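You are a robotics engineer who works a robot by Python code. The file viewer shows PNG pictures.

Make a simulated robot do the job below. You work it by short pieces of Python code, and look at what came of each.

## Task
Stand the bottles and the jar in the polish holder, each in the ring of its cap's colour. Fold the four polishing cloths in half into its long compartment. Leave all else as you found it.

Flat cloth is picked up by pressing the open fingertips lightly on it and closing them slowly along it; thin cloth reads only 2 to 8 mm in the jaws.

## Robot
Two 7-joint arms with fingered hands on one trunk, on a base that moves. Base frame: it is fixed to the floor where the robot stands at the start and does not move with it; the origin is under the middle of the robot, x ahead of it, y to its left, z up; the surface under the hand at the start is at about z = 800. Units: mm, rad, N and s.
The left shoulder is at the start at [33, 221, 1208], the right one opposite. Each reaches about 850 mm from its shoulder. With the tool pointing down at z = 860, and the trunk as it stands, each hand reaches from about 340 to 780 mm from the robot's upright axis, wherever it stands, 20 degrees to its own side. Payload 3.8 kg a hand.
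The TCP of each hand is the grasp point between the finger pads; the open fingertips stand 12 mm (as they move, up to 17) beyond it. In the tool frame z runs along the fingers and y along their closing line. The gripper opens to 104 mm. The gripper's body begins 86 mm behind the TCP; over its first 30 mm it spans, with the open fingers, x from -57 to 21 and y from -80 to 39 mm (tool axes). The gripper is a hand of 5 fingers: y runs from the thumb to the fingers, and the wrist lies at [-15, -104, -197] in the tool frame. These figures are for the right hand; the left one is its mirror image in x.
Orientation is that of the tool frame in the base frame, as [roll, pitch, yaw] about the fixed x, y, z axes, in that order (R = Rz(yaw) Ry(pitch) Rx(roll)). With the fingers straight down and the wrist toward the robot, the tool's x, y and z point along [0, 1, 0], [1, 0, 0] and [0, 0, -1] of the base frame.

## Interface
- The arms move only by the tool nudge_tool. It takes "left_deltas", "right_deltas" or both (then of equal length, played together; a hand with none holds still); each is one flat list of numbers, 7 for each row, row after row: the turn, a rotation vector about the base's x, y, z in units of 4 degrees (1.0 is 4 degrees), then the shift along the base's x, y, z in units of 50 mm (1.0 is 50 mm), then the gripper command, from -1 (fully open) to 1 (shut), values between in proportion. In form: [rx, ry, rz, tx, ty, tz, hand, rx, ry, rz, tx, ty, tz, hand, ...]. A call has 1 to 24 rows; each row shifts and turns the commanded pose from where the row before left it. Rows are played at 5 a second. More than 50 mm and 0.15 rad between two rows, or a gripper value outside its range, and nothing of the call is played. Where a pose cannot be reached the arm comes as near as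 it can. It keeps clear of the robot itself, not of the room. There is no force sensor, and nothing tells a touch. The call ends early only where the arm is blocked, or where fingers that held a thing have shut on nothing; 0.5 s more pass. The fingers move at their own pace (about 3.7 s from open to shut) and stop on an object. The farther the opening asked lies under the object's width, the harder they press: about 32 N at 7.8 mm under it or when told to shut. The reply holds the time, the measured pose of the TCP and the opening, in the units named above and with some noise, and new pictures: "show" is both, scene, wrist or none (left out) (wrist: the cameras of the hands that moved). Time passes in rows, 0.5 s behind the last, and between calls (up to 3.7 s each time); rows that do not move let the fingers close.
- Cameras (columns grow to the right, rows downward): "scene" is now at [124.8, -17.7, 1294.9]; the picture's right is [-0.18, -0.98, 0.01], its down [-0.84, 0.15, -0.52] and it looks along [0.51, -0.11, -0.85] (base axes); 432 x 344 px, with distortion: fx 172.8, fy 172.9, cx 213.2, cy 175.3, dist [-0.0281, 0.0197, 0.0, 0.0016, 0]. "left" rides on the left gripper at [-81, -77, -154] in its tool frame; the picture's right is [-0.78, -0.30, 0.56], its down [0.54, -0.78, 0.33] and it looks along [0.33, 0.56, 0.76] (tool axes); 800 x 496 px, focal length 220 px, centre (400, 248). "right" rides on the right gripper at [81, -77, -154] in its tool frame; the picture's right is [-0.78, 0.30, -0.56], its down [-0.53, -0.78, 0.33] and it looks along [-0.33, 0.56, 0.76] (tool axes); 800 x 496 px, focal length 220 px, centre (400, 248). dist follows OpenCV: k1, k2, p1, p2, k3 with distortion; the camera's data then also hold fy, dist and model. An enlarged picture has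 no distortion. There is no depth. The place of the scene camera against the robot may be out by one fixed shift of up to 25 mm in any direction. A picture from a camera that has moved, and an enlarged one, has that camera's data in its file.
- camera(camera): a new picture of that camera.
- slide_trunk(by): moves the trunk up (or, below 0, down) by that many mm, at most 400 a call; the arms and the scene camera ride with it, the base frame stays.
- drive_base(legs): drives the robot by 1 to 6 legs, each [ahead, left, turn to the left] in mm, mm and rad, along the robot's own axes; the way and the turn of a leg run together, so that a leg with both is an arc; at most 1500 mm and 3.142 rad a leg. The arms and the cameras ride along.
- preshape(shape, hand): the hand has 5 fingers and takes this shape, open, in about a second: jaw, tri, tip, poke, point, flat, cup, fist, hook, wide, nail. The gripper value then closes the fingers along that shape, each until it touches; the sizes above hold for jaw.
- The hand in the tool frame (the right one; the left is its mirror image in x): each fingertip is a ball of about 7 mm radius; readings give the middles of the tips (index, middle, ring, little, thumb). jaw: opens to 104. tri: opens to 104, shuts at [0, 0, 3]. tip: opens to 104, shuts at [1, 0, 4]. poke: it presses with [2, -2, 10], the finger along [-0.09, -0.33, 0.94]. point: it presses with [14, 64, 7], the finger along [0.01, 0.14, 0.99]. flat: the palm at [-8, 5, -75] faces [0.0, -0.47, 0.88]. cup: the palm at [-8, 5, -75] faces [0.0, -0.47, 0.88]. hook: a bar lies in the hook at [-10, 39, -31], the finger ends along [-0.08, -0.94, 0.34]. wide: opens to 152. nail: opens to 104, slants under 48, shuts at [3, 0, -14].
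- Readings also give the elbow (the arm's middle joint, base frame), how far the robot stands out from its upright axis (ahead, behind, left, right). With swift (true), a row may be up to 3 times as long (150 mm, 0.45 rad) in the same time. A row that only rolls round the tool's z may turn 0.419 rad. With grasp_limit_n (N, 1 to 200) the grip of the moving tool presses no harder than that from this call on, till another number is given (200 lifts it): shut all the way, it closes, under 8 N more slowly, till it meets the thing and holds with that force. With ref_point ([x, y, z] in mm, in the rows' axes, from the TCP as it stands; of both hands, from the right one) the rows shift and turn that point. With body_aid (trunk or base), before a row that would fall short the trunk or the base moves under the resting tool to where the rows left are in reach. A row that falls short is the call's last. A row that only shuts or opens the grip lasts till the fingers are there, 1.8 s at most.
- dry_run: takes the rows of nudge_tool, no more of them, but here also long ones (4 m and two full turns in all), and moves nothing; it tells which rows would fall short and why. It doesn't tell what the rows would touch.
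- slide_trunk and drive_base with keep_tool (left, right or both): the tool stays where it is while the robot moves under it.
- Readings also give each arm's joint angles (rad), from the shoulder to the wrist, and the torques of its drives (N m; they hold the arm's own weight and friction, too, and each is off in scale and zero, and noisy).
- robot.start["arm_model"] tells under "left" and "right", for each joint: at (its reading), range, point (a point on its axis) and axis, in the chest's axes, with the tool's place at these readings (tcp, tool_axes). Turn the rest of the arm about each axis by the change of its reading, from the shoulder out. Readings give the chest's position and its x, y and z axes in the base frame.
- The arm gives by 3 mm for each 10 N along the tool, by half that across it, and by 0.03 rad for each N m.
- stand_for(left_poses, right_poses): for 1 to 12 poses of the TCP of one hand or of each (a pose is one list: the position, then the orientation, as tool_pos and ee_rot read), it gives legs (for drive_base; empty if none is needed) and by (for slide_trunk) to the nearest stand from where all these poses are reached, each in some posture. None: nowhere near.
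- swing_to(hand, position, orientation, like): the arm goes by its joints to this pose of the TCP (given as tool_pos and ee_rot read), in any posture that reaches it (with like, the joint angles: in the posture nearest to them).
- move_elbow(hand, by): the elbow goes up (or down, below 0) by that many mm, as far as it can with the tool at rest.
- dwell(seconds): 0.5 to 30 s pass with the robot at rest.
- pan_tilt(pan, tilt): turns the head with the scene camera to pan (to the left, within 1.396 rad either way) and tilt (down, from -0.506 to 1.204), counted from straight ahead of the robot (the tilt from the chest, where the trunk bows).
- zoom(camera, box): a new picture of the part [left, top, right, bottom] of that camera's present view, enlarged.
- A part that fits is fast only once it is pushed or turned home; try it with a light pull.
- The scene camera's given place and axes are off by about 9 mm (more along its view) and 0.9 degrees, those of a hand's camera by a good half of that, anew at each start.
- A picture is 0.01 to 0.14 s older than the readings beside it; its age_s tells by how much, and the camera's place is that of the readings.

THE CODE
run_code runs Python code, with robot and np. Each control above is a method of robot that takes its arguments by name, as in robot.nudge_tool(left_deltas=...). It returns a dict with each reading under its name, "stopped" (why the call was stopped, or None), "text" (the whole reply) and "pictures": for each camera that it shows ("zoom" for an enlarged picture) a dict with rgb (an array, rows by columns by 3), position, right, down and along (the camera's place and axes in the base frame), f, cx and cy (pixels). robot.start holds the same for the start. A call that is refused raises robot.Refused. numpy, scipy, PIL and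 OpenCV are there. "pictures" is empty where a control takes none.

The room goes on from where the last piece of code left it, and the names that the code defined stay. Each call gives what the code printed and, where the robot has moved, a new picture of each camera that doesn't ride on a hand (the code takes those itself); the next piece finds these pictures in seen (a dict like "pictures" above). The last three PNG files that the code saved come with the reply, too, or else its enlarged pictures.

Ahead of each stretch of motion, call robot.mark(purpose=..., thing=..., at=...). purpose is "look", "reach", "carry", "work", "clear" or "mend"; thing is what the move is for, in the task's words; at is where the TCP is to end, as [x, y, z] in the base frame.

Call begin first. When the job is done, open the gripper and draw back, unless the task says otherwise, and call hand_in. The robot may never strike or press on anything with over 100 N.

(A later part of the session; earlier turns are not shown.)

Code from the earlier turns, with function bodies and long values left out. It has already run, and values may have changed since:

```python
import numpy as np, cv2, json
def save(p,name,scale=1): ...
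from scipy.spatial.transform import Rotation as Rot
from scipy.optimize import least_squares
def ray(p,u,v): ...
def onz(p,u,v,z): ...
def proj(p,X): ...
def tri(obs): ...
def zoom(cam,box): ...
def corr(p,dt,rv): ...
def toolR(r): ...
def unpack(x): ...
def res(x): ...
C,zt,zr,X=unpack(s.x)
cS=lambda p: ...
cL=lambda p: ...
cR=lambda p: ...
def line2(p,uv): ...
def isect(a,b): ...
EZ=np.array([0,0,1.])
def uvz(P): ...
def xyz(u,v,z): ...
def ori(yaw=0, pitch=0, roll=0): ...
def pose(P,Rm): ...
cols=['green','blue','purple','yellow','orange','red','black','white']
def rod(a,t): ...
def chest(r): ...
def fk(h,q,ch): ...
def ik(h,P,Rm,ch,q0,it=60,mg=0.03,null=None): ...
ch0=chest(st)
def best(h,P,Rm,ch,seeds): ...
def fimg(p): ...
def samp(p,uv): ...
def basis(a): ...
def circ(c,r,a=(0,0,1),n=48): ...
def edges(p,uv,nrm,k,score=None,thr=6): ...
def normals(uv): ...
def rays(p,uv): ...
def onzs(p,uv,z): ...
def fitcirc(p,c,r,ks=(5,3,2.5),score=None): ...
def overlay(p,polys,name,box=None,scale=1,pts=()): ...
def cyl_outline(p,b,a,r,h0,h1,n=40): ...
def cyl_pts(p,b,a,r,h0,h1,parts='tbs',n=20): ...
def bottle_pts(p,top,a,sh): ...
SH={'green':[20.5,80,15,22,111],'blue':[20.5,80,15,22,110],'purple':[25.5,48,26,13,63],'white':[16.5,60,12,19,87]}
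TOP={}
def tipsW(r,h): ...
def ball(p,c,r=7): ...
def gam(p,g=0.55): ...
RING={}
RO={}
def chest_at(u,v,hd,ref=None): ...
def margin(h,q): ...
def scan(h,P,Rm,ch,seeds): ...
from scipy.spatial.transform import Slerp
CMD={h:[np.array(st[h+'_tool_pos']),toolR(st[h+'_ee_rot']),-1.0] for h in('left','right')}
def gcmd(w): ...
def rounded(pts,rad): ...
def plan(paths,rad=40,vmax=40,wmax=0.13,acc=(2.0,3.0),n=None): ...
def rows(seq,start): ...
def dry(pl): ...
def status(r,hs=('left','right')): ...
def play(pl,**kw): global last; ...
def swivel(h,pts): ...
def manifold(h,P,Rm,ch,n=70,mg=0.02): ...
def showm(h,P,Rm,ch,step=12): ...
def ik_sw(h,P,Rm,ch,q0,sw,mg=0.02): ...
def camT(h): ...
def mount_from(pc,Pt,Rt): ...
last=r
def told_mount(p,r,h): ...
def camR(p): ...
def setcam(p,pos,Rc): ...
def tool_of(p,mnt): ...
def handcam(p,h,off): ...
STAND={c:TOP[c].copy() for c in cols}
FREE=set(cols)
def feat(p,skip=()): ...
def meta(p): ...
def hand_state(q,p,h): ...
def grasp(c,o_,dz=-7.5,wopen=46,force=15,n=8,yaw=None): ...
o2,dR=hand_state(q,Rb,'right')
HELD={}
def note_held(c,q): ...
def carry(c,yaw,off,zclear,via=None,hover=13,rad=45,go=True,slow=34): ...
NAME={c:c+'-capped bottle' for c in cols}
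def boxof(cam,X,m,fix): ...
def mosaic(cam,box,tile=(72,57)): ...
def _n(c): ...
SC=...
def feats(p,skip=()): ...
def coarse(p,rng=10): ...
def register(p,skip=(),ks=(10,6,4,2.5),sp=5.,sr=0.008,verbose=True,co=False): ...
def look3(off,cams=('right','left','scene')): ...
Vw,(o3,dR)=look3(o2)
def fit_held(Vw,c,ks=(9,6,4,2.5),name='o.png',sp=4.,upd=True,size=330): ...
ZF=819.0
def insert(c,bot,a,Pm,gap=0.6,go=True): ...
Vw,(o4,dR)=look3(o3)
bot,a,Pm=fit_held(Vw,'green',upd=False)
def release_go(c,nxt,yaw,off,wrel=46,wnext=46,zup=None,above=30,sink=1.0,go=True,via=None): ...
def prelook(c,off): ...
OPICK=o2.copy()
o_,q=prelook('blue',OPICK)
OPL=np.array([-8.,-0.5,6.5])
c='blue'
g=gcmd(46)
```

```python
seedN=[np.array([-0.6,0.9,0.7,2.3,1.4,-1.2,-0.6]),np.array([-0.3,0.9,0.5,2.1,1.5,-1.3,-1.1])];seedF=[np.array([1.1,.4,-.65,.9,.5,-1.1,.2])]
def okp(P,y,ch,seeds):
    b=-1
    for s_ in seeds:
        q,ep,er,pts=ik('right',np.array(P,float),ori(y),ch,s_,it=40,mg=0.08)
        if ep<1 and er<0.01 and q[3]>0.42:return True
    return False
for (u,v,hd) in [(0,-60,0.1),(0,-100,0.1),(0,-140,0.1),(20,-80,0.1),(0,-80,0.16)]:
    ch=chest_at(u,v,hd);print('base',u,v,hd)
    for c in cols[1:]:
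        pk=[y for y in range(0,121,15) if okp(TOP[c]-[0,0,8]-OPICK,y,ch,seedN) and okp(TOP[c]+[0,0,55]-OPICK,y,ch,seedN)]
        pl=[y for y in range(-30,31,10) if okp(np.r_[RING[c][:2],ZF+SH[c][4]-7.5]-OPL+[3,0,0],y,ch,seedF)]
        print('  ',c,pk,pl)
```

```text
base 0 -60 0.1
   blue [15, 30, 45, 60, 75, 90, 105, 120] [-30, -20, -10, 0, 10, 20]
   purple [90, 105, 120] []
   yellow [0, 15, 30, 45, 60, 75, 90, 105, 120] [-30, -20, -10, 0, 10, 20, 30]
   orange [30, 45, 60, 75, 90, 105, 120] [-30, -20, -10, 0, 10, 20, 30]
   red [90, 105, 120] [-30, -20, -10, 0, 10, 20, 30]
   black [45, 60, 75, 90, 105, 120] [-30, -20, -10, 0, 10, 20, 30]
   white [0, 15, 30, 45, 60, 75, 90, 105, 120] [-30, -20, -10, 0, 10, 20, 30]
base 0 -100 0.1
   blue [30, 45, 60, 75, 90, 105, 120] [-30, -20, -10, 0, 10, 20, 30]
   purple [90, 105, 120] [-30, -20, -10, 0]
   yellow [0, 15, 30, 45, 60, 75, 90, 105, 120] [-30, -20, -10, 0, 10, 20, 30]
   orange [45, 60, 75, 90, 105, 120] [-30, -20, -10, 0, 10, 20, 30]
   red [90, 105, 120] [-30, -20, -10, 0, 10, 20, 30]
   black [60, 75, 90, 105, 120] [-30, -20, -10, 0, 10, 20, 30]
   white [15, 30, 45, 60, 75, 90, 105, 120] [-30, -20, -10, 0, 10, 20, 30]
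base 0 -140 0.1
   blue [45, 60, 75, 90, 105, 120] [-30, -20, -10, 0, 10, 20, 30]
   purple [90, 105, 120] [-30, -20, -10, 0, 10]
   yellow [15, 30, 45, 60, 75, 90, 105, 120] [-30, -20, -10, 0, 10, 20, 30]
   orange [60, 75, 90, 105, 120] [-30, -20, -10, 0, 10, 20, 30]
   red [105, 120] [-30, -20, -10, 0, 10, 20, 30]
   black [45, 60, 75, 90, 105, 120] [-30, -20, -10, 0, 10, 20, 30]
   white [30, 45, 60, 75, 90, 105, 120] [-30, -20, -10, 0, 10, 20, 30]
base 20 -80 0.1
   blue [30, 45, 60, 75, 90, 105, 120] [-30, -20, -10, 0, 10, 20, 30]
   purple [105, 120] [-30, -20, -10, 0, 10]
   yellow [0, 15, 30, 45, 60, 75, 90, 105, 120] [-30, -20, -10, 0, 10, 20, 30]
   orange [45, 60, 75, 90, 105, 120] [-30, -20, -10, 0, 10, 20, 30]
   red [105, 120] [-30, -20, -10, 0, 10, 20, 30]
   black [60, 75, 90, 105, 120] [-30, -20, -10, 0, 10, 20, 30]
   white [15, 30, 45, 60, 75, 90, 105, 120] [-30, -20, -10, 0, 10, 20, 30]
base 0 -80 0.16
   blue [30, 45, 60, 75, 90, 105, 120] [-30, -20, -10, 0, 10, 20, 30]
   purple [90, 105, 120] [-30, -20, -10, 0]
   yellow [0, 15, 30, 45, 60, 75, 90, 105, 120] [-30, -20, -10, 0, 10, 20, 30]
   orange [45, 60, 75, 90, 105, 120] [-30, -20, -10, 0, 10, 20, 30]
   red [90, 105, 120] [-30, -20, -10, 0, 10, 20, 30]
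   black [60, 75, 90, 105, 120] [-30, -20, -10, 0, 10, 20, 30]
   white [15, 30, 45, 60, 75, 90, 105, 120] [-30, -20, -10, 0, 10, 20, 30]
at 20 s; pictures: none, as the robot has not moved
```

```python
c='blue'
r=grasp(c,o_,wopen=46,n=5)
assert 18<r['right_opening']<32
HELD.update(c=c,top=np.array([0.5,-0.5,-8.3]),ax=np.array([0,0,-1.]));STAND.pop(c)
P0,Rs,_=CMD['right'];Pp=np.array([640,-262,P0[2]+72])
robot.mark(purpose='carry',thing=NAME[c],at=list(map(float,RING[c]+[0,0,79]-OPL)))
pl=plan({'right':[(P0+[0,0,75],Rs,1.0),(P0+[110,25,78],ori(8),1.0),(Pp,ori(-6),1.0)]},rad=[18,50],vmax=36);t=dry(pl);print(t.split('\n')[0]);assert t.startswith('every')
play(pl)
def sync(r):
    global last
    last=r
    for h in('left','right'): CMD[h][0]=np.array(r[h+'_tool_pos']);CMD[h][1]=toolR(r[h+'_ee_rot'])
    status(r)
r=robot.drive_base(legs=[[6,-109,0.104]],keep_tool='left');print(r['text'][:300]);sync(r)
```

```text
right [387.8, -397.4, 909.3] err [ 0.5  0.1 -0. ] [ 0.2 -0.   0.1] open 23.6 elbow [-32.8, -457.8, 1047.1] q [-0.456, 0.89, 0.565, 2.136, 1.122, -1.157, -0.134] tq [3.17, 9.25, 6.96, 5.08, 0.11, 0.48, 0.05]
t 23.6 stopped None chest [-6.2, -0.1, 1210.1] base [1.1, -1.2, -0.004]
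[[9.5, 18.2, 4.8], [-8.4, 18.9, 3.4], [-24.8, -6.8, -60.7], [-36.4, -7.3, -65.5], [0.4, -20.9, 2.8]]
every row is in reach
right [640.5, -262.2, 981.6] err [ 0.5 -0.2  0.3] [ 0.1 -0.1  0.1] open 21.8 elbow [241.9, -377.8, 1074.0] q [0.988, 0.627, -0.62, 1.452, 0.618, -1.382, 0.513] tq [13.34, 4.27, 6.92, 6.92, -0.43, 0.65, 0.11]
t 26.9 stopped None chest [-6.1, -0.2, 1210.6] base [1.1, -1.2, -0.004]
time_s: 30.1
left_tool_pos: [429.4, -42.6, 1058.7]
left_ee_rot: [3.135, 0.005, 1.574]
left_opening: 103.6
left_shape: jaw
left_fingertips: [[-6.2, 57.8, 3.9], [11.5, 59.4, 3.8], [27.9, 60.3, 0.1], [43.0, 56.5, -18.9], [-0.2, -59.4, 2.6]]
left_joint angles: [1.63, 0.641, -1.396, 2.197, 1.004, -1.609,
left [429.4, -42.6, 1058.7] err [0. 0. 0.] [0. 0. 0.] open 103.6 elbow [256.0, 291.9, 1207.0] q [1.63, 0.641, -1.396, 2.197, 1.004, -1.609, 1.398] tq [11.15, -0.05, 5.24, -2.55, -1.19, 0.2, 0.12]
right [677.2, -301.1, 981.2] err [0. 0. 0.] [0. 0. 0.] open 21.6 elbow [293.1, -458.1, 1074.1] q [0.988, 0.625, -0.62, 1.45, 0.618, -1.381, 0.511] tq [13.24, 3.55, 6.72, 6.68, -0.42, 0.58, 0.06]
t 30.1 stopped None chest [6.3, -109.2, 1210.5] base [12.2, -109.8, 0.105]
at 30 s; pictures: scene
```

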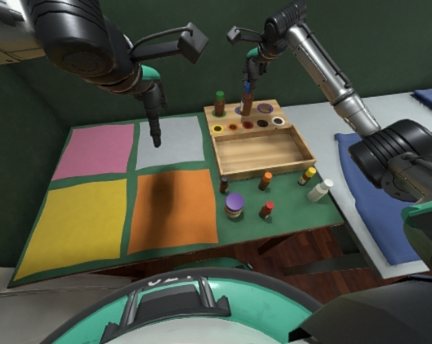

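```python
CO={'left':[C[1,:3]+[-0.4,-1.6,0],C[1,3:]+np.radians([.08,0,.12])],'scene':[Rot.from_euler('z',0.109).apply(C[0,:3]),Rot.from_euler('z',0.109).apply(C[0,3:])]}
cL=lambda p:corr(p,*CO['left']);cS=lambda p:corr(p,*CO['scene'])
def learn(cam,raw,q): CO[cam]=[np.array(q['position'])-np.array(raw['position']),Rot.from_matrix(camR(q)@camR(raw).T).as_rotvec()]
def look3(off,cams=('right','left','scene'),co=False):
    X=np.vstack([[RING[k] for k in cols],[np.array(last['right_tool_pos'])+[0,0,20]]]);Vw={}
    p0=robot.camera(camera='right')['pictures']['right'];uv=proj(handcam(p0,'right',off),X)
    bx=[int(np.clip(uv[:,0].min()-45,60,280)),int(np.clip(uv[:,1].min()-45,10,220)),int(np.clip(uv[:,0].max()+40,420,520)),int(np.clip(uv[:,1].max()+50,360,496))]
    raw=mosaic('right',bx,tile=(200,124));Vw['right']=register(handcam(raw,'right',off),co=True,ks=(10,6,4,3));st_=hand_state(Vw['right'],raw,'right')
    if 'left' in cams:
        raw=mosaic('left',boxof('left',X,25,cL),tile=(160,99));Vw['left']=register(cL(raw),ks=(8,4,2.5),co=co);learn('left',raw,Vw['left'])
    if 'scene' in cams:
        raw=mosaic('scene',boxof('scene',np.vstack([X,TOP['purple']-[30,0,60]]),14,cS),tile=(72,57));Vw['scene']=register(cS(raw),ks=(8,4,2.5),co=co);learn('scene',raw,Vw['scene'])
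    return Vw,st_
Vw,(o3,dR)=look3(OPL,co=True);print(CO)
overlay(Vw['scene'],[],'o2.png',pts=[Vw['scene']['_uv']],scale=1.3);
bot,a,Pm=fit_held(Vw,'blue',ks=(12,8,5,2.5))
```

```text
Traceback (most recent call last):
  File "code30", line 9, in look3
    raw=mosaic('right',bx,tile=(200,124));Vw['right']=register(handcam(raw,'right',off),co=True,ks=(10,6,4,3));st_=hand_state(Vw['right'],raw,'right')
                                                      ~~~~~~~~^^^^^^^^^^^^^^^^^^^^^^^^^^^^^^^^^^^^^^^^^^^^^^^^
  File "code23", line 41, in register
    x=least_squares(rs,x,x_scale=[1,1,1,.003,.003,.003]).x
      ~~~~~~~~~~~~~^^^^^^^^^^^^^^^^^^^^^^^^^^^^^^^^^^^^^
  File "code23", line 39, in rs
    d=((e-uvs(x))*nr).sum(1)[ok];s=max(0.7,k/4)
          ~~~^^^
  File "code23", line 37, in uvs
    F=feats(corr(p,x[:3],x[3:]),skip);return np.vstack([F[i][0] for i in idx])
                                                        ~~~~^^^
TypeError: 'NoneType' object is not subscriptable
at 30 s; pictures: 181_zoom.png, 182_zoom.png, 183_zoom.png
```

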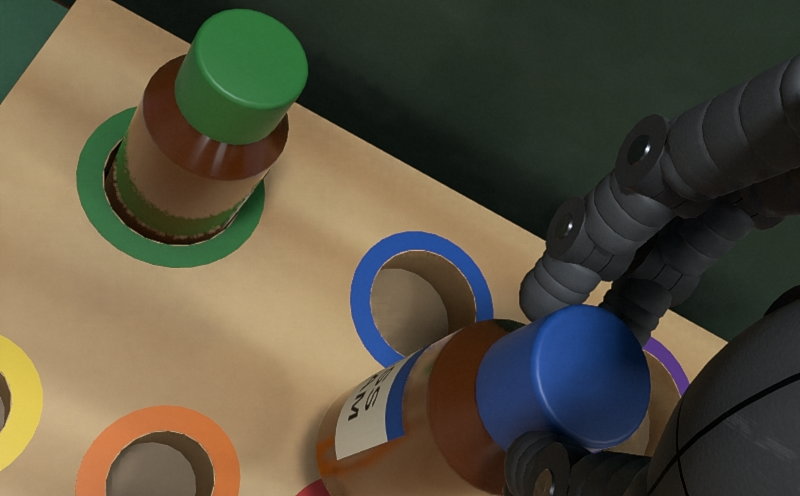

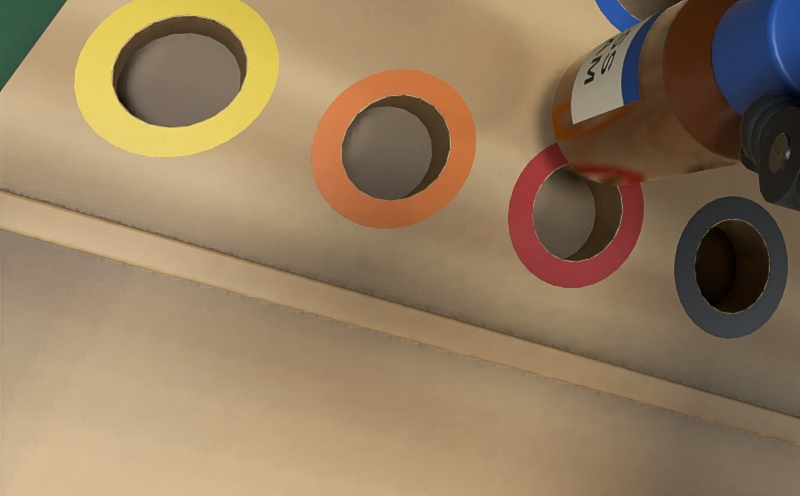

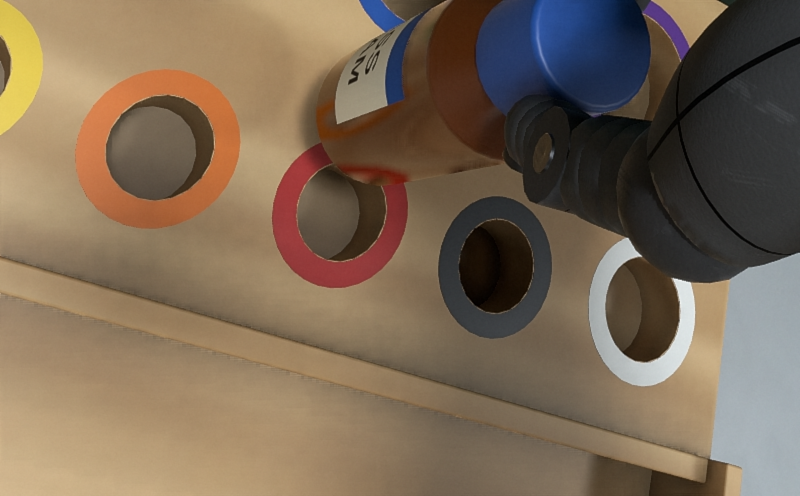

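```python
def featkeys(p,skip=()):
    H,W=p['rgb'].shape[:2];K=[]
    def vis(X):
        if (np.array(X)-p['position'])@p['along']<60: return False
        u,v=proj(p,X)[0];return -40<u<W+40 and -40<v<H+40
    for c in cols:
        if vis(RING[c]):K.append(('r',c))
        if c in STAND and c in FREE and c not in skip and vis(STAND[c]):K.append(('b',c))
    return K
def feats(p,K):
    F=[]
    for t,c in K:
        if t=='r': uv=proj(p,circ(RING[c],RO[c],n=48));F.append((uv,normals(uv),SC[c]))
        else: uv,nr,lb=bottle_pts(p,STAND[c],(0,0,1),SH[c]);F.append((uv,nr,None))
    return F
def register(p,skip=(),ks=(10,6,4,2.5),sp=5.,sr=0.008,verbose=True,co=False):
    fimg(p);x=np.zeros(6);K=featkeys(p,skip)
    if co: x[:3]=coarse(p)
    uvs=lambda x:np.vstack([f[0] for f in feats(corr(p,x[:3],x[3:]),K)])
    for k in ks:
        F=feats(corr(p,x[:3],x[3:]),K)
        E=[edges(p,f[0],f[1],k,score=f[2],thr=9 if f[2] is None else 5) for f in F]
        e=np.vstack([a for a,b in E]);ok=np.concatenate([b for a,b in E]);nr=np.vstack([f[1] for f in F])
        def rs(x):
            d=((e-uvs(x))*nr).sum(1)[ok];s=max(0.7,k/4)
            return np.r_[np.sign(d)*np.sqrt(np.log1p((d/s)**2))*0.6,x[:3]/sp,x[3:]/sr]
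        x=least_squares(rs,x,x_scale=[1,1,1,.003,.003,.003]).x
    q=corr(p,x[:3],x[3:]);uv=uvs(x);d=((e-uv)*nr).sum(1)[ok]
    if verbose: print('reg',x[:3].round(1),np.degrees(x[3:]).round(2),'n',ok.sum(),'inl',(abs(d)<1.2).sum(),'med',np.median(abs(d)).round(2))
    q['_uv']=uv;return q
Vw,(o3,dR)=look3(OPL,co=True);print(CO)
overlay(Vw['scene'],[],'o2.png',pts=[Vw['scene']['_uv']],scale=1.3);
bot,a,Pm=fit_held(Vw,'blue',ks=(12,8,5,2.5))
```

```text
reg [-2.5  2.1 -3.6] [-0.48 -0.62  0.58] n 292 inl 279 med 0.34
true-told [-8.1  1.2  4.5] [-0.48 -0.62  0.58]
reg [-0.3  0.1  0. ] [-0.07  0.07 -0.02] n 333 inl 328 med 0.24
reg [-2.   3.9  2.3] [-0.13  0.16 -0.08] n 661 inl 651 med 0.28
{'left': [array([ 2.76191491, -2.67655231,  1.30727639]), array([0.00882439, 0.00814942, 0.0080338 ])], 'scene': [array([-11.52278228, -18.35727636,  14.56434106]), array([-0.00061366, -0.01757544, -0.0022043 ])]}
  right cap inl 32 body inl 32;  left cap inl 26 body inl 36;  scene cap inl 38 body inl 38;
foot - ring [-68.78   6.07  42.4 ] lean deg [-1.74  1.5 ] top in hand [ 0.7 -2.3 -9.7]
at 30 s; pictures: o2.png, o.png
```

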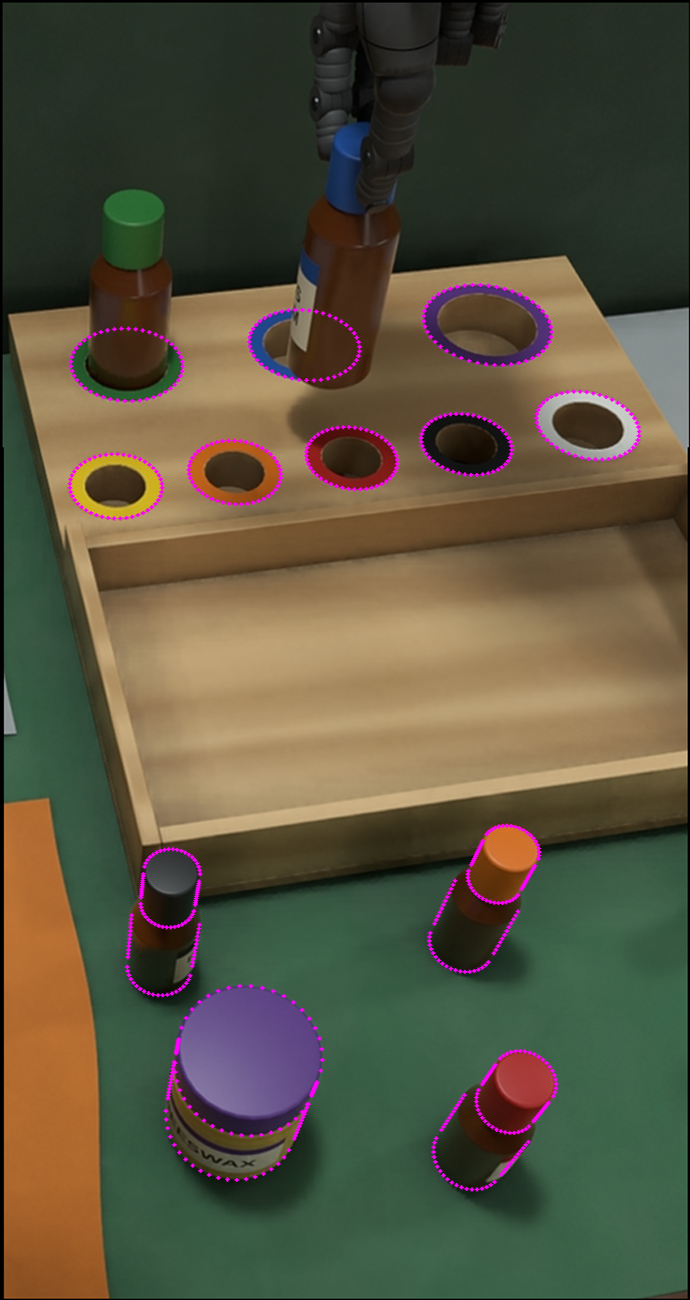

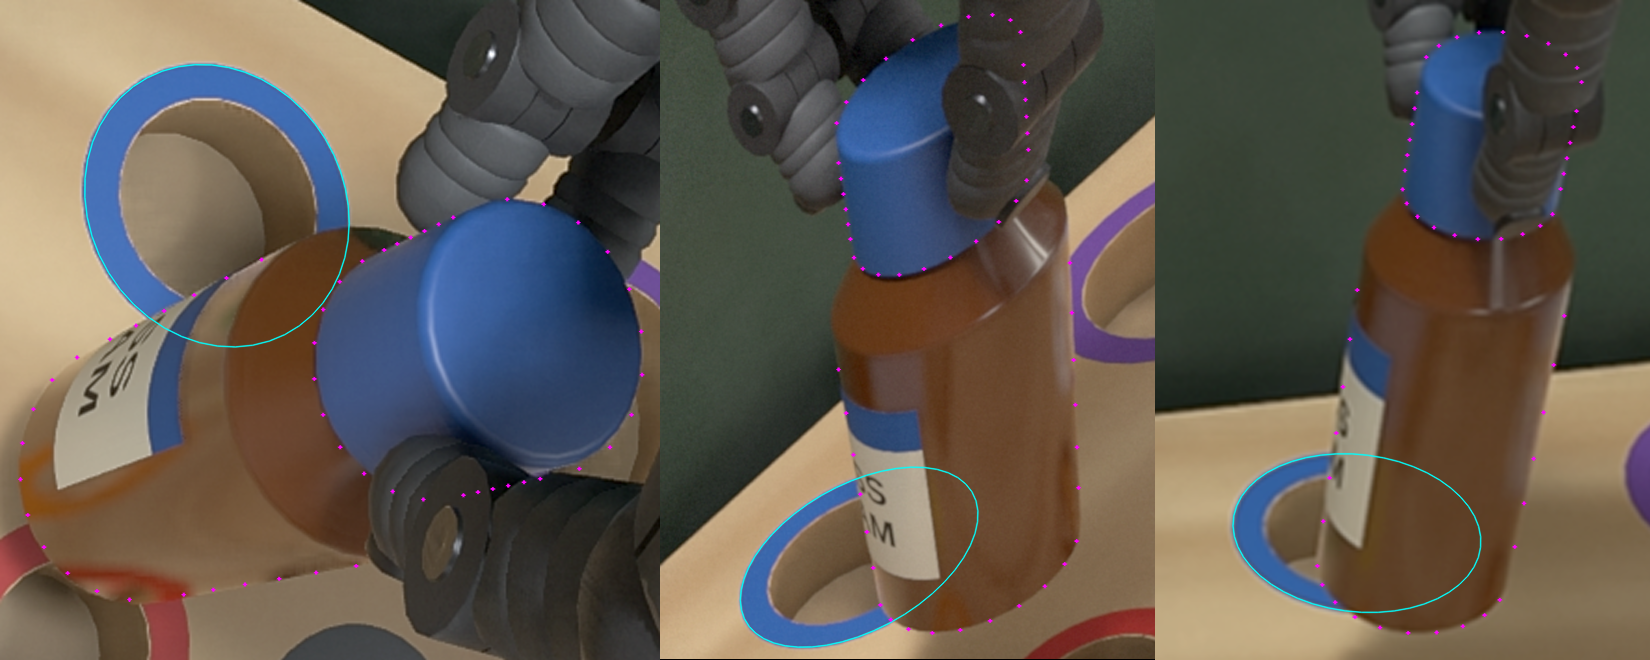

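```python
def hover(c,bot,a,Pm,h=10,extra=(0,0,0)):
    P0,Rs,_=CMD['right'];dRm=Rot.from_rotvec(np.cross(a,EZ)).as_matrix();lev=Pm-bot
    Pe=P0+dRm@lev-lev+RING[c]+[0,0,h]-bot+extra;Rn=dRm@Rs
    pl=plan({'right':[(np.r_[Pe[:2],Pe[2]+20],Rn,1.0),(Pe,Rn,1.0)]},rad=25,vmax=28);t=dry(pl);print(t.split('\n')[0]);assert t.startswith('every')
    return play(pl)
hover('blue',bot,a,Pm,extra=(0.8,0,0))
Vw,(o3,dR)=look3(o3)
bot,a,Pm=fit_held(Vw,'blue',ks=(8,5,2.5))
```

```text
every row is in reach
right [749.4, -309.4, 949.8] err [-0.4  0.4  1. ] [-0.1 -0.3  0.1] open 22.0 elbow [331.0, -402.1, 1102.0] q [1.169, 0.428, -0.642, 0.909, 0.621, -1.176, 0.305] tq [15.16, 2.95, 4.66, 8.44, -0.21, 0.52, 0.09]
t 32.4 stopped None chest [6.2, -108.8, 1210.5] base [12.2, -109.7, 0.105]
reg [-4.8  0.3  0.1] [-0.4  -1.03  0.67] n 314 inl 263 med 0.45
true-told [-9.2  1.2  6.5] [-0.4  -1.03  0.67]
reg [-0.1 -0.1 -0.1] [ 0.01 -0.01  0.01] n 347 inl 342 med 0.25
reg [ 0.  -0.1  0.1] [0.01 0.   0.  ] n 675 inl 668 med 0.27
  right cap inl 40 body inl 34;  left cap inl 24 body inl 34;  scene cap inl 44 body inl 40;
foot - ring [ 0.67  0.29 11.91] lean deg [-0.34  0.1 ] top in hand [ 0.6 -1.5 -8.8]
at 32 s; pictures: scene, o.png
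```

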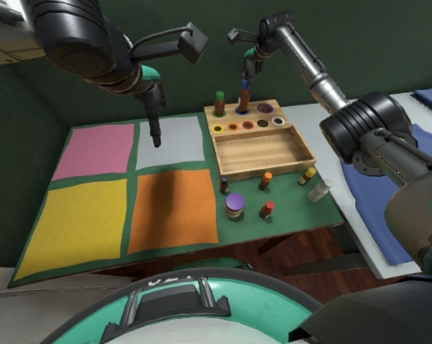

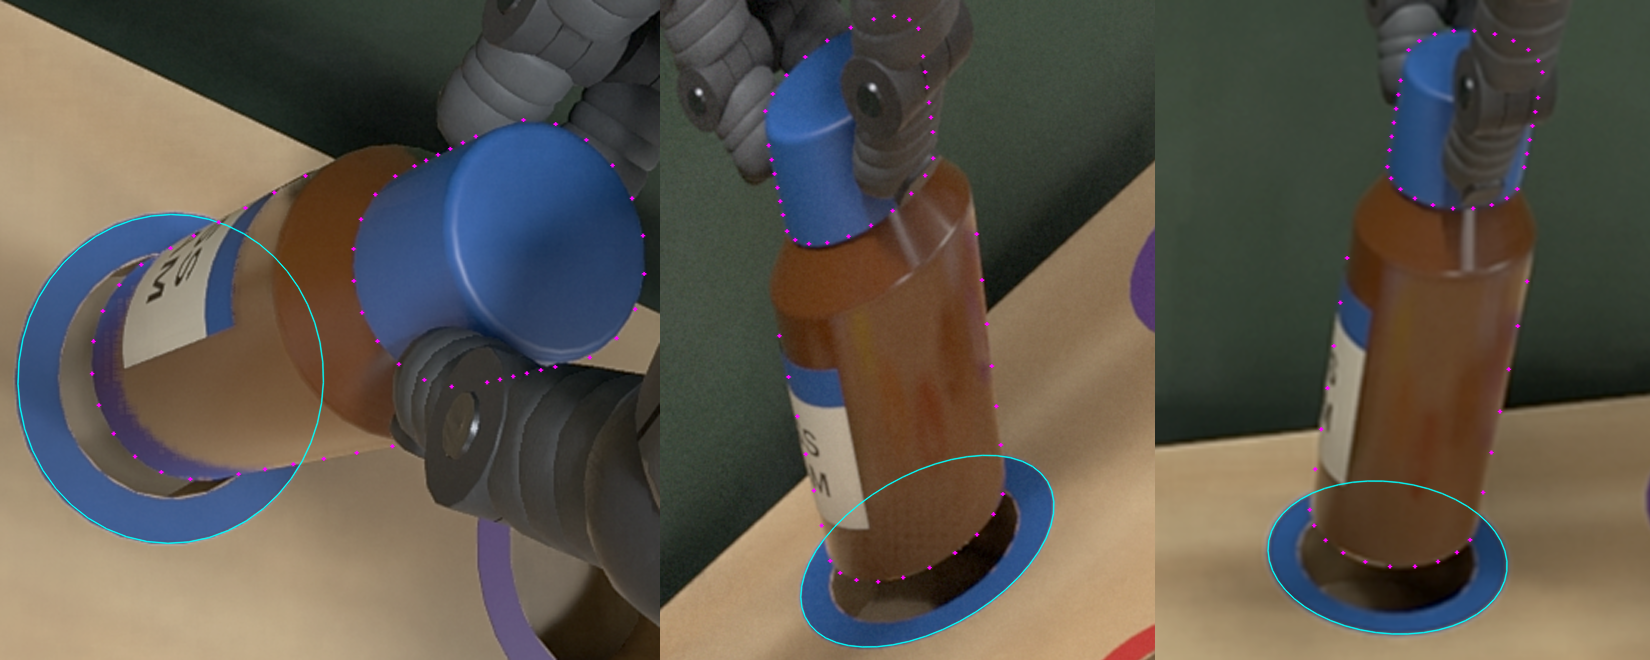

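```python
def insert2(c,bot,a,Pm):
    e=0.6*(np.array(last['right_tool_pos'])-CMD['right'][0])
    return insert(c,bot-e,a,Pm-e,gap=0.0)
insert2('blue',bot,a,Pm)
Vw,(o4,dR)=look3(o3)
bot,a,Pm=fit_held(Vw,'blue',upd=False,ks=(6,4,2.5),size=220)
```

```text
every row is in reach [-0.3 -0.2 -0. ]
right [748.6, -309.9, 916.4] err [-0.9  0.1  2.2] [-0.2 -0.2  0.1] open 22.0 elbow [329.0, -397.1, 1092.0] q [1.134, 0.408, -0.644, 0.857, 0.614, -1.112, 0.293] tq [14.23, 3.29, 4.38, 7.67, -0.25, 0.48, 0.04]
t 34.6 stopped None chest [5.7, -108.6, 1210.7] base [12.2, -109.7, 0.105]
reg [-3.  -0.2 -0.5] [-0.25 -0.93  0.75] n 276 inl 245 med 0.41
true-told [-8.7  1.3  7.5] [-0.25 -0.93  0.75]
reg [-0.1 -0.2 -0.1] [ 0.01 -0.02  0.02] n 348 inl 342 med 0.26
reg [0.1 0.3 0.1] [-0.02  0.02 -0.02] n 675 inl 666 med 0.29
  right cap inl 48 body inl 10;  left cap inl 27 body inl 17;  scene cap inl 38 body inl 16;
foot - ring [ -0.7    0.32 -21.2 ] lean deg [ 0.38 -0.45] top in hand [ 0.1 -1.2 -8.2]
at 35 s; pictures: scene, o.png
```

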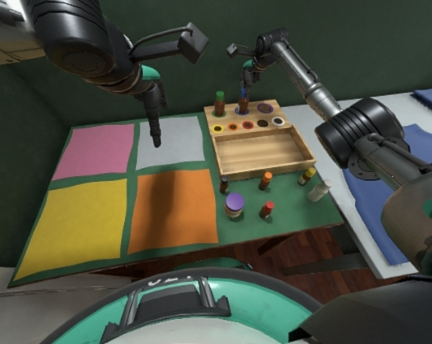

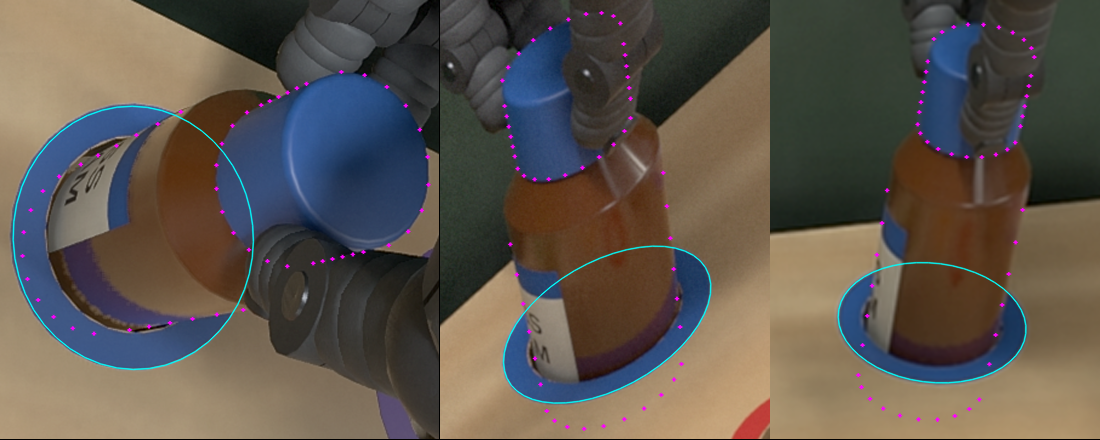

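```python
def fit_stand(Vw,c,z=None):
    x=np.r_[RING[c][:2],z or ZF+SH[c][4]];ims=[]
    for k in(6,4,2.5):
        E={}
        for v,p in Vw.items():
            uv,nr,lb=bottle_pts(p,x,(0,0,1),SH[c]);e,ok=edges(p,uv,nr,k,score=SC[c] if c not in('black','white') else None,thr=5);E[v]=(e,ok&(lb==0),nr)
        x=least_squares(lambda x:np.concatenate([((E[v][0]-bottle_pts(p,x,(0,0,1),SH[c])[0])*E[v][2]).sum(1)[E[v][1]] for v,p in Vw.items()]),x,loss='cauchy').x
    print(c,'cap - ring',(x-RING[c]).round(1),'foot depth',round(x[2]-SH[c][4]-RING[c][2],1));return x
fit_stand(Vw,'green')
OPICK=np.array([-4.,4.,3.5])
release_go('blue','yellow',72,OPICK,wrel=46,wnext=37,sink=0,above=40)
o_,q=prelook('yellow',OPICK)
```

```text
green cap - ring [-0.3  0.2 89.4] foot depth -21.4
14 every row is in reach
right [748.9, -310.0, 915.1] err [-0.6  0.   0.9] [-0.2 -0.1  0.1] open 46.8 elbow [329.0, -397.1, 1092.0] q [1.134, 0.408, -0.646, 0.853, 0.613, -1.11, 0.291] tq [14.68, 2.53, 3.99, 7.53, -0.16, 0.47, 0.05]
t 36.3 stopped None chest [6.0, -108.7, 1210.7] base [12.2, -109.7, 0.105]
right [396.6, -461.6, 921.9] err [-0.8  0.5  1.3] [ 0.1  0.1 -0.3] open 36.8 elbow [52.9, -584.0, 1071.9] q [-0.403, 1.012, 0.578, 1.934, 1.693, -1.457, -1.093] tq [3.63, 11.26, 6.77, 3.72, 0.72, 0.14, 0.08]
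t 39.6 stopped None chest [5.9, -108.8, 1210.9] base [12.2, -109.7, 0.105]
reg [ 0.  -2.9  1.3] [ 0.16 -0.21  0.41] n 396 inl 388 med 0.46
true-told [-3.7  2.3  5.4] [ 0.16 -0.21  0.41]
bottle residual [0.05 0.15]
at 40 s; pictures: scene, o.png
```

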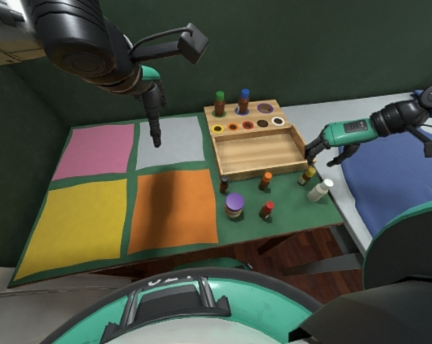

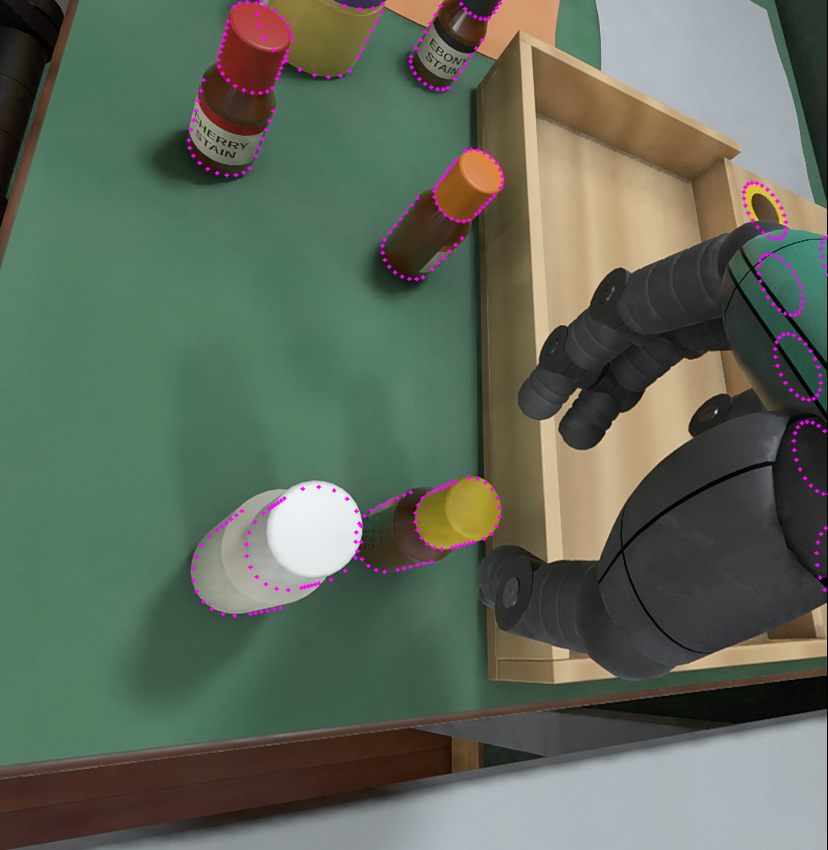

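```python
ZF=820.9
for c in('green','blue'):STAND[c][2]=ZF+SH[c][4]
DRP=Rot.from_rotvec(np.radians([-0.55,-1.0,0])).as_matrix()
def carry(c,yaw,off,zclear,via=None,hover=11,rad=45,go=True,slow=38):
    Rt=ori(yaw);Rm=DRP.T@Rt;P0,Rs,_=CMD['right'];H=SH[c][4];bot=HELD['top']-HELD['ax']*H
    Pend=RING[c]+[0,0,hover]-Rt@bot-off;zc=zclear+bot[2]-off[2]
    w=[(np.r_[P0[:2],zc],Rs,1.0)]
    if via is not None:
        f=np.linalg.norm(np.array(via)-P0[:2]);f/=f+np.linalg.norm(np.array(via)-Pend[:2])
        w.append((np.r_[via,zc],Slerp([0,1],Rot.from_matrix([Rs,Rm]))(f).as_matrix(),1.0))
    d=Pend[:2]-w[-1][0][:2];d/=np.linalg.norm(d)
    w+=[(np.r_[Pend[:2]-d*6,max(Pend[2]+24,zc-6)],Rm,1.0),(Pend,Rm,1.0)]
    rd=[16]+[rad]*(len(w)-3)+[24]
    pl=plan({'right':w},rad=rd,vmax=slow,wmax=0.14);t=dry(pl) if len(pl['right'])<=24 else dry(plan({'right':w},rad=rd,n=24))
    print(len(pl['right']),t.split('\n')[0]);assert t.startswith('every')
    if go:
        robot.mark(purpose='carry',thing=NAME[c],at=list(map(float,Pend-[0,0,hover+21])));return play(pl)
def pick_and_hover(c,o_,wopen,wlo,whi,yaw,zclear,via=None,force=12,n=5,dz=-7.5):
    r=grasp(c,o_,wopen=wopen,n=n,force=force,dz=dz);assert wlo<r['right_opening']<whi and not r['stopped']
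    HELD.update(c=c,top=np.array([0.4,-0.3,dz-0.5]),ax=np.array([0,0,-1.]));STAND.pop(c)
    carry(c,yaw,OPL,zclear,via=via)
    Vw,(o3,dR)=look3(OPL);return (Vw,o3)+fit_held(Vw,c,ks=(12,8,5,2.5))
OPL=np.array([-7.5,1.5,5.])
Vw,o3,bot,a,Pm=pick_and_hover('yellow',o_,37,8,24,8,880)
```

```text
right [395.7, -461.8, 872.5] err [-1.2 -0.6  1.3] [ 0.1  0.1 -0.3] open 13.0 elbow [47.9, -576.9, 1060.1] q [-0.398, 0.976, 0.469, 1.878, 1.637, -1.379, -1.173] tq [3.69, 10.69, 6.65, 4.96, 0.7, 0.18, 0.06]
t 43.1 stopped None chest [5.7, -108.8, 1210.9] base [12.2, -109.7, 0.105]
[[9.0, 11.1, 4.0], [-9.6, 13.8, 4.3], [-23.8, -7.9, -61.4], [-36.2, -7.1, -67.5], [-0.6, -16.1, 3.1]]
15 every row is in reach
right [642.8, -198.0, 915.1] err [-0.9 -0.5  0.3] [ 0.1 -0.   0.2] open 11.6 elbow [286.9, -419.0, 1035.0] q [0.873, 0.475, -0.691, 1.503, 0.508, -1.328, 0.552] tq [12.3, 2.27, 5.96, 7.77, -0.48, 0.54, 0.08]
t 46.8 stopped None chest [6.1, -108.8, 1210.1] base [12.2, -109.7, 0.105]
reg [-1.9 -3.  -0.5] [-0.19 -0.55  0.58] n 230 inl 228 med 0.26
true-told [-7.3 -1.1  5.6] [-0.19 -0.55  0.58]
reg [-0.1 -0.1  0.3] [ 0.02  0.01 -0.  ] n 324 inl 318 med 0.27
reg [-0.3 -0.6 -0. ] [ 0.05 -0.02  0.03] n 651 inl 638 med 0.28
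  right cap inl 30 body inl 32;  left cap inl 12 body inl 30;  scene cap inl 13 body inl 38;
foot - ring [-3.03 -2.15 14.44] lean deg [-0.72 -1.22] top in hand [ -0.   -3.9 -10.6]
at 47 s; pictures: scene, o.png
```

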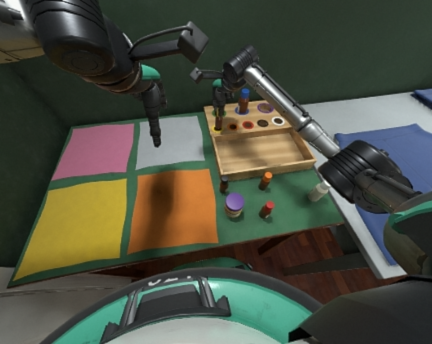

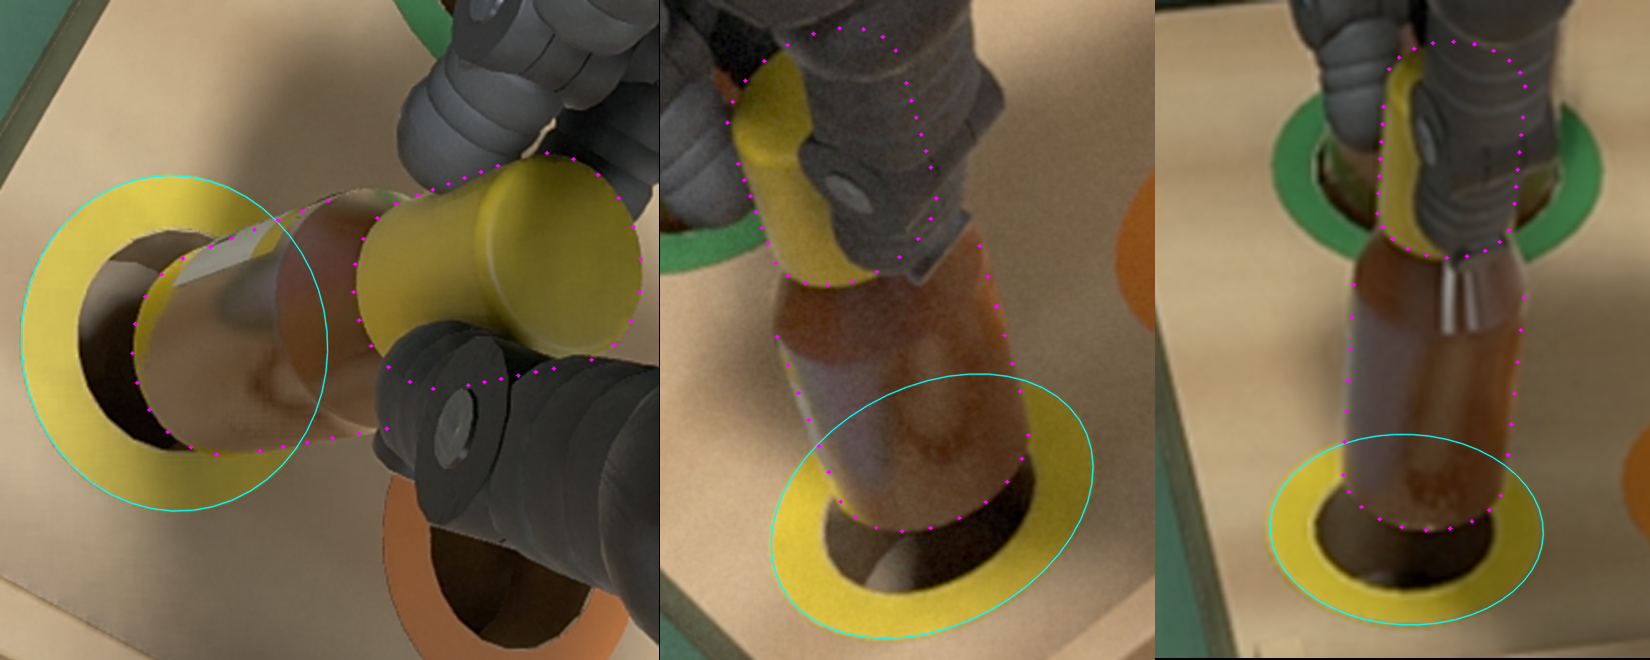

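```python
def seat(c,bot,a,Pm,o3,name='o2.png'):
    e=0.6*(np.array(last['right_tool_pos'])-CMD['right'][0])
    r=insert(c,bot-e,a,Pm-e,gap=0.2);assert r and not r['stopped']
    Vw,(o4,dR)=look3(o3);b2,a2,_=fit_held(Vw,c,upd=False,ks=(7,4,2.5),size=220,name=name)
    d=b2-RING[c];assert d[2]<-18.5 and np.hypot(*d[:2])<2.5 and a2[2]>0.997
    return max(0,b2[2]-ZF-0.6)
sk=seat('yellow',bot,a,Pm,o3)
OPICK=np.array([-3.5,2.8,4.5])
release_go('yellow','orange',58,OPICK,wrel=36,wnext=36,sink=sk if sk>0.8 else 0,above=30,zup=CMD['right'][0][2]+52)
o_,q=prelook('orange',OPICK)
```

```text
every row is in reach [ 3.3  3.2 -0. ]
right [646.1, -194.6, 879.8] err [-0.9 -0.3  0.4] [ 0.  -0.1  0.1] open 11.6 elbow [285.3, -410.0, 1027.1] q [0.852, 0.443, -0.721, 1.428, 0.468, -1.267, 0.548] tq [12.33, 1.49, 5.73, 7.47, -0.4, 0.53, 0.1]
t 48.9 stopped None chest [6.2, -108.8, 1210.1] base [12.2, -109.7, 0.105]
reg [-1.7 -0.4 -0.2] [-0.16 -0.44  0.57] n 166 inl 164 med 0.28
true-told [-7.1 -1.1  6.3] [-0.16 -0.44  0.57]
reg [ 0.4  0.3 -0. ] [-0.04  0.03  0.  ] n 237 inl 236 med 0.25
reg [ 0.4 -0.1  0.4] [ 0.04  0.04 -0.03] n 580 inl 570 med 0.27
  right cap inl 36 body inl 17;  left cap inl 14 body inl 15;  scene cap inl 13 body inl 12;
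foot - ring [ -0.86   0.56 -20.07] lean deg [ 0.46 -0.94] top in hand [ -0.3  -3.6 -10.5]
11 every row is in reach
right [646.1, -194.6, 880.0] err [-0.9 -0.3  0.6] [ 0.  -0.1  0.1] open 33.8 elbow [285.3, -410.0, 1027.1] q [0.852, 0.445, -0.721, 1.429, 0.468, -1.267, 0.55] tq [12.7, 1.68, 5.39, 7.18, -0.35, 0.4, 0.06]
t 50.8 stopped None chest [6.2, -108.8, 1210.1] base [12.2, -109.7, 0.105]
right [387.8, -323.1, 911.2] err [-0.5 -0.5  0.9] [ 0.1 -0.2  0.2] open 33.8 elbow [126.1, -605.0, 1271.2] q [0.073, 1.833, -0.445, 2.302, 1.766, -0.438, -0.442] tq [4.97, 9.92, 6.11, 0.56, 0.15, 0.46, 0.08]
t 54.1 stopped None chest [5.8, -108.9, 1211.1] base [12.2, -109.7, 0.105]
reg [-1.  -2.2 -0.6] [0.22 0.21 0.24] n 337 inl 333 med 0.33
true-told [-5.2  1.7  3.6] [0.22 0.21 0.24]
bottle residual [ 0.02 -0.01]
at 54 s; pictures: scene, o2.png, o.png
```

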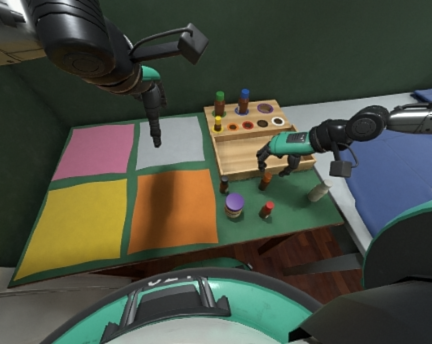

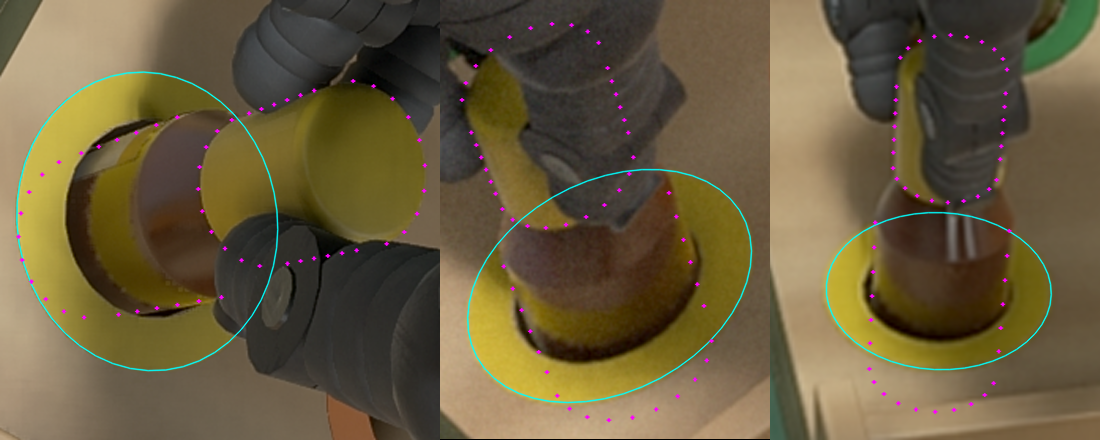

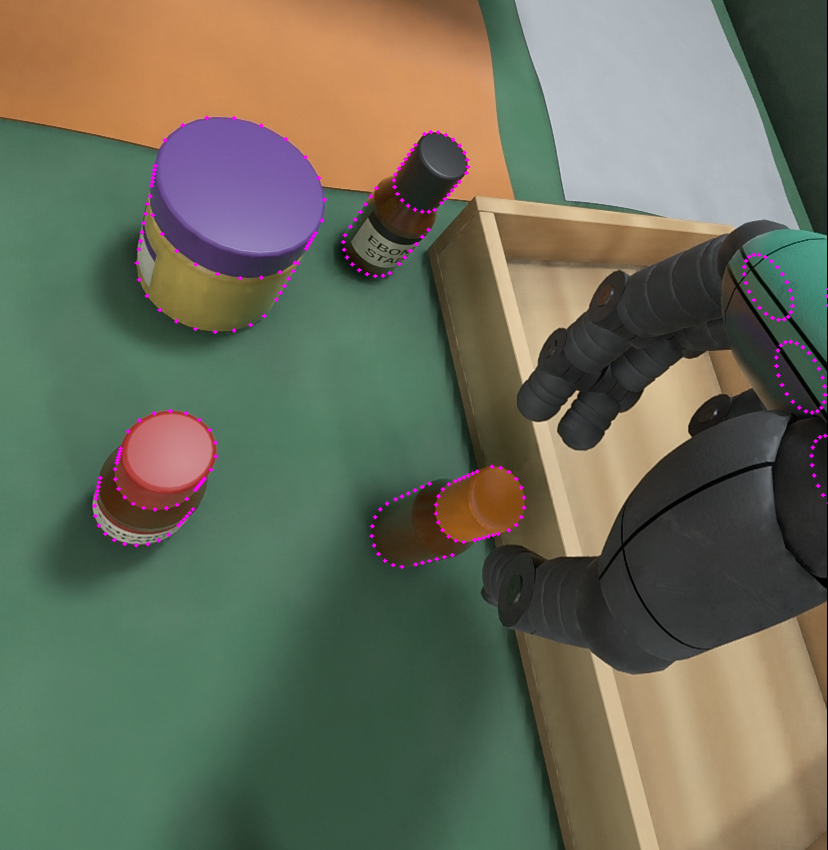

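```python
def precheck(c,o_,yaw,zlift=70):
    Rs=CMD['right'][1];g=CMD['right'][2];zt_=ZF+SH[c][4]-8-OPL[2]
    w=[(TOP[c]-[0,0,8]-o_,Rs,g),(TOP[c]+[0,0,zlift-8]-o_,Rs,g),(np.r_[RING[c][:2]-OPL[:2],TOP[c][2]+zlift-16],ori(yaw),g),(np.r_[RING[c][:2]-OPL[:2]+[3,0],zt_],ori(yaw),g)]
    t=dry(plan({'right':w},rad=0,n=24,acc=(.1,.1)));print('pre',t.split('\n')[0]);return t.startswith('every')
def pick_and_hover(c,o_,wopen,wlo,whi,yaw,zclear,via=None,force=12,n=5,dz=-7.5,ty=-3.0):
    assert precheck(c,o_,yaw,zclear-810)
    e=0.6*(np.array(last['right_tool_pos'])-CMD['right'][0])
    r=grasp(c,o_+e,wopen=wopen,n=n,force=force,dz=dz);assert wlo<r['right_opening']<whi and not r['stopped']
    HELD.update(c=c,top=np.array([0.2,ty,dz-2]),ax=np.array([0,0,-1.]));STAND.pop(c)
    carry(c,yaw,OPL,zclear,via=via)
    Vw,(o3,dR)=look3(OPL);return (Vw,o3)+fit_held(Vw,c,ks=(12,8,5,2.5))
OPL=np.array([-7.5,0,5.5])
Vw,o3,bot,a,Pm=pick_and_hover('orange',o_,36,8,24,8,880)
```

```text
pre every row is in reach
right [389.2, -322.7, 874.6] err [-0.5 -0.6  1.4] [ 0.2 -0.1  0.1] open 13.0 elbow [129.1, -611.0, 1229.0] q [-0.028, 1.693, -0.408, 2.246, 1.59, -0.466, -0.389] tq [5.05, 9.53, 6.42, 1.72, 0.21, 0.51, 0.04]
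t 57.1 stopped None chest [5.7, -108.9, 1211.1] base [12.2, -109.7, 0.105]
[[9.9, 12.5, 4.2], [-9.3, 15.6, 4.5], [-25.7, -7.0, -61.1], [-36.2, -8.1, -65.7], [0.1, -14.0, 2.9]]
12 every row is in reach
right [651.1, -256.5, 913.7] err [-1.2 -0.5  0.8] [-0.  -0.1 -0. ] open 12.0 elbow [323.0, -451.0, 1282.9] q [-1.091, 2.531, 0.681, 1.501, 1.347, -0.529, 1.08] tq [13.5, 1.28, 6.16, -4.22, -0.43, 0.33, 0.11]
t 60.2 stopped None chest [6.1, -108.5, 1210.0] base [12.2, -109.7, 0.105]
reg [-1.6 -4.1 -3.9] [-0.4  -0.04  0.18] n 226 inl 217 med 0.41
true-told [-8.8 -4.9  2.1] [-0.4  -0.04  0.18]
reg [-0.2 -0.3  0.1] [ 0.04 -0.02  0.01] n 289 inl 287 med 0.27
reg [ 0.1  0.3 -0. ] [-0.03  0.01  0.01] n 551 inl 548 med 0.27
  right cap inl 31 body inl 20;  left cap inl 24 body inl 31;  scene cap inl 25 body inl 39;
foot - ring [-2.86 -3.5   7.27] lean deg [ 1.61 -1.21] top in hand [ 0.2 -1.3 -8.4]
at 60 s; pictures: scene, o.png
```

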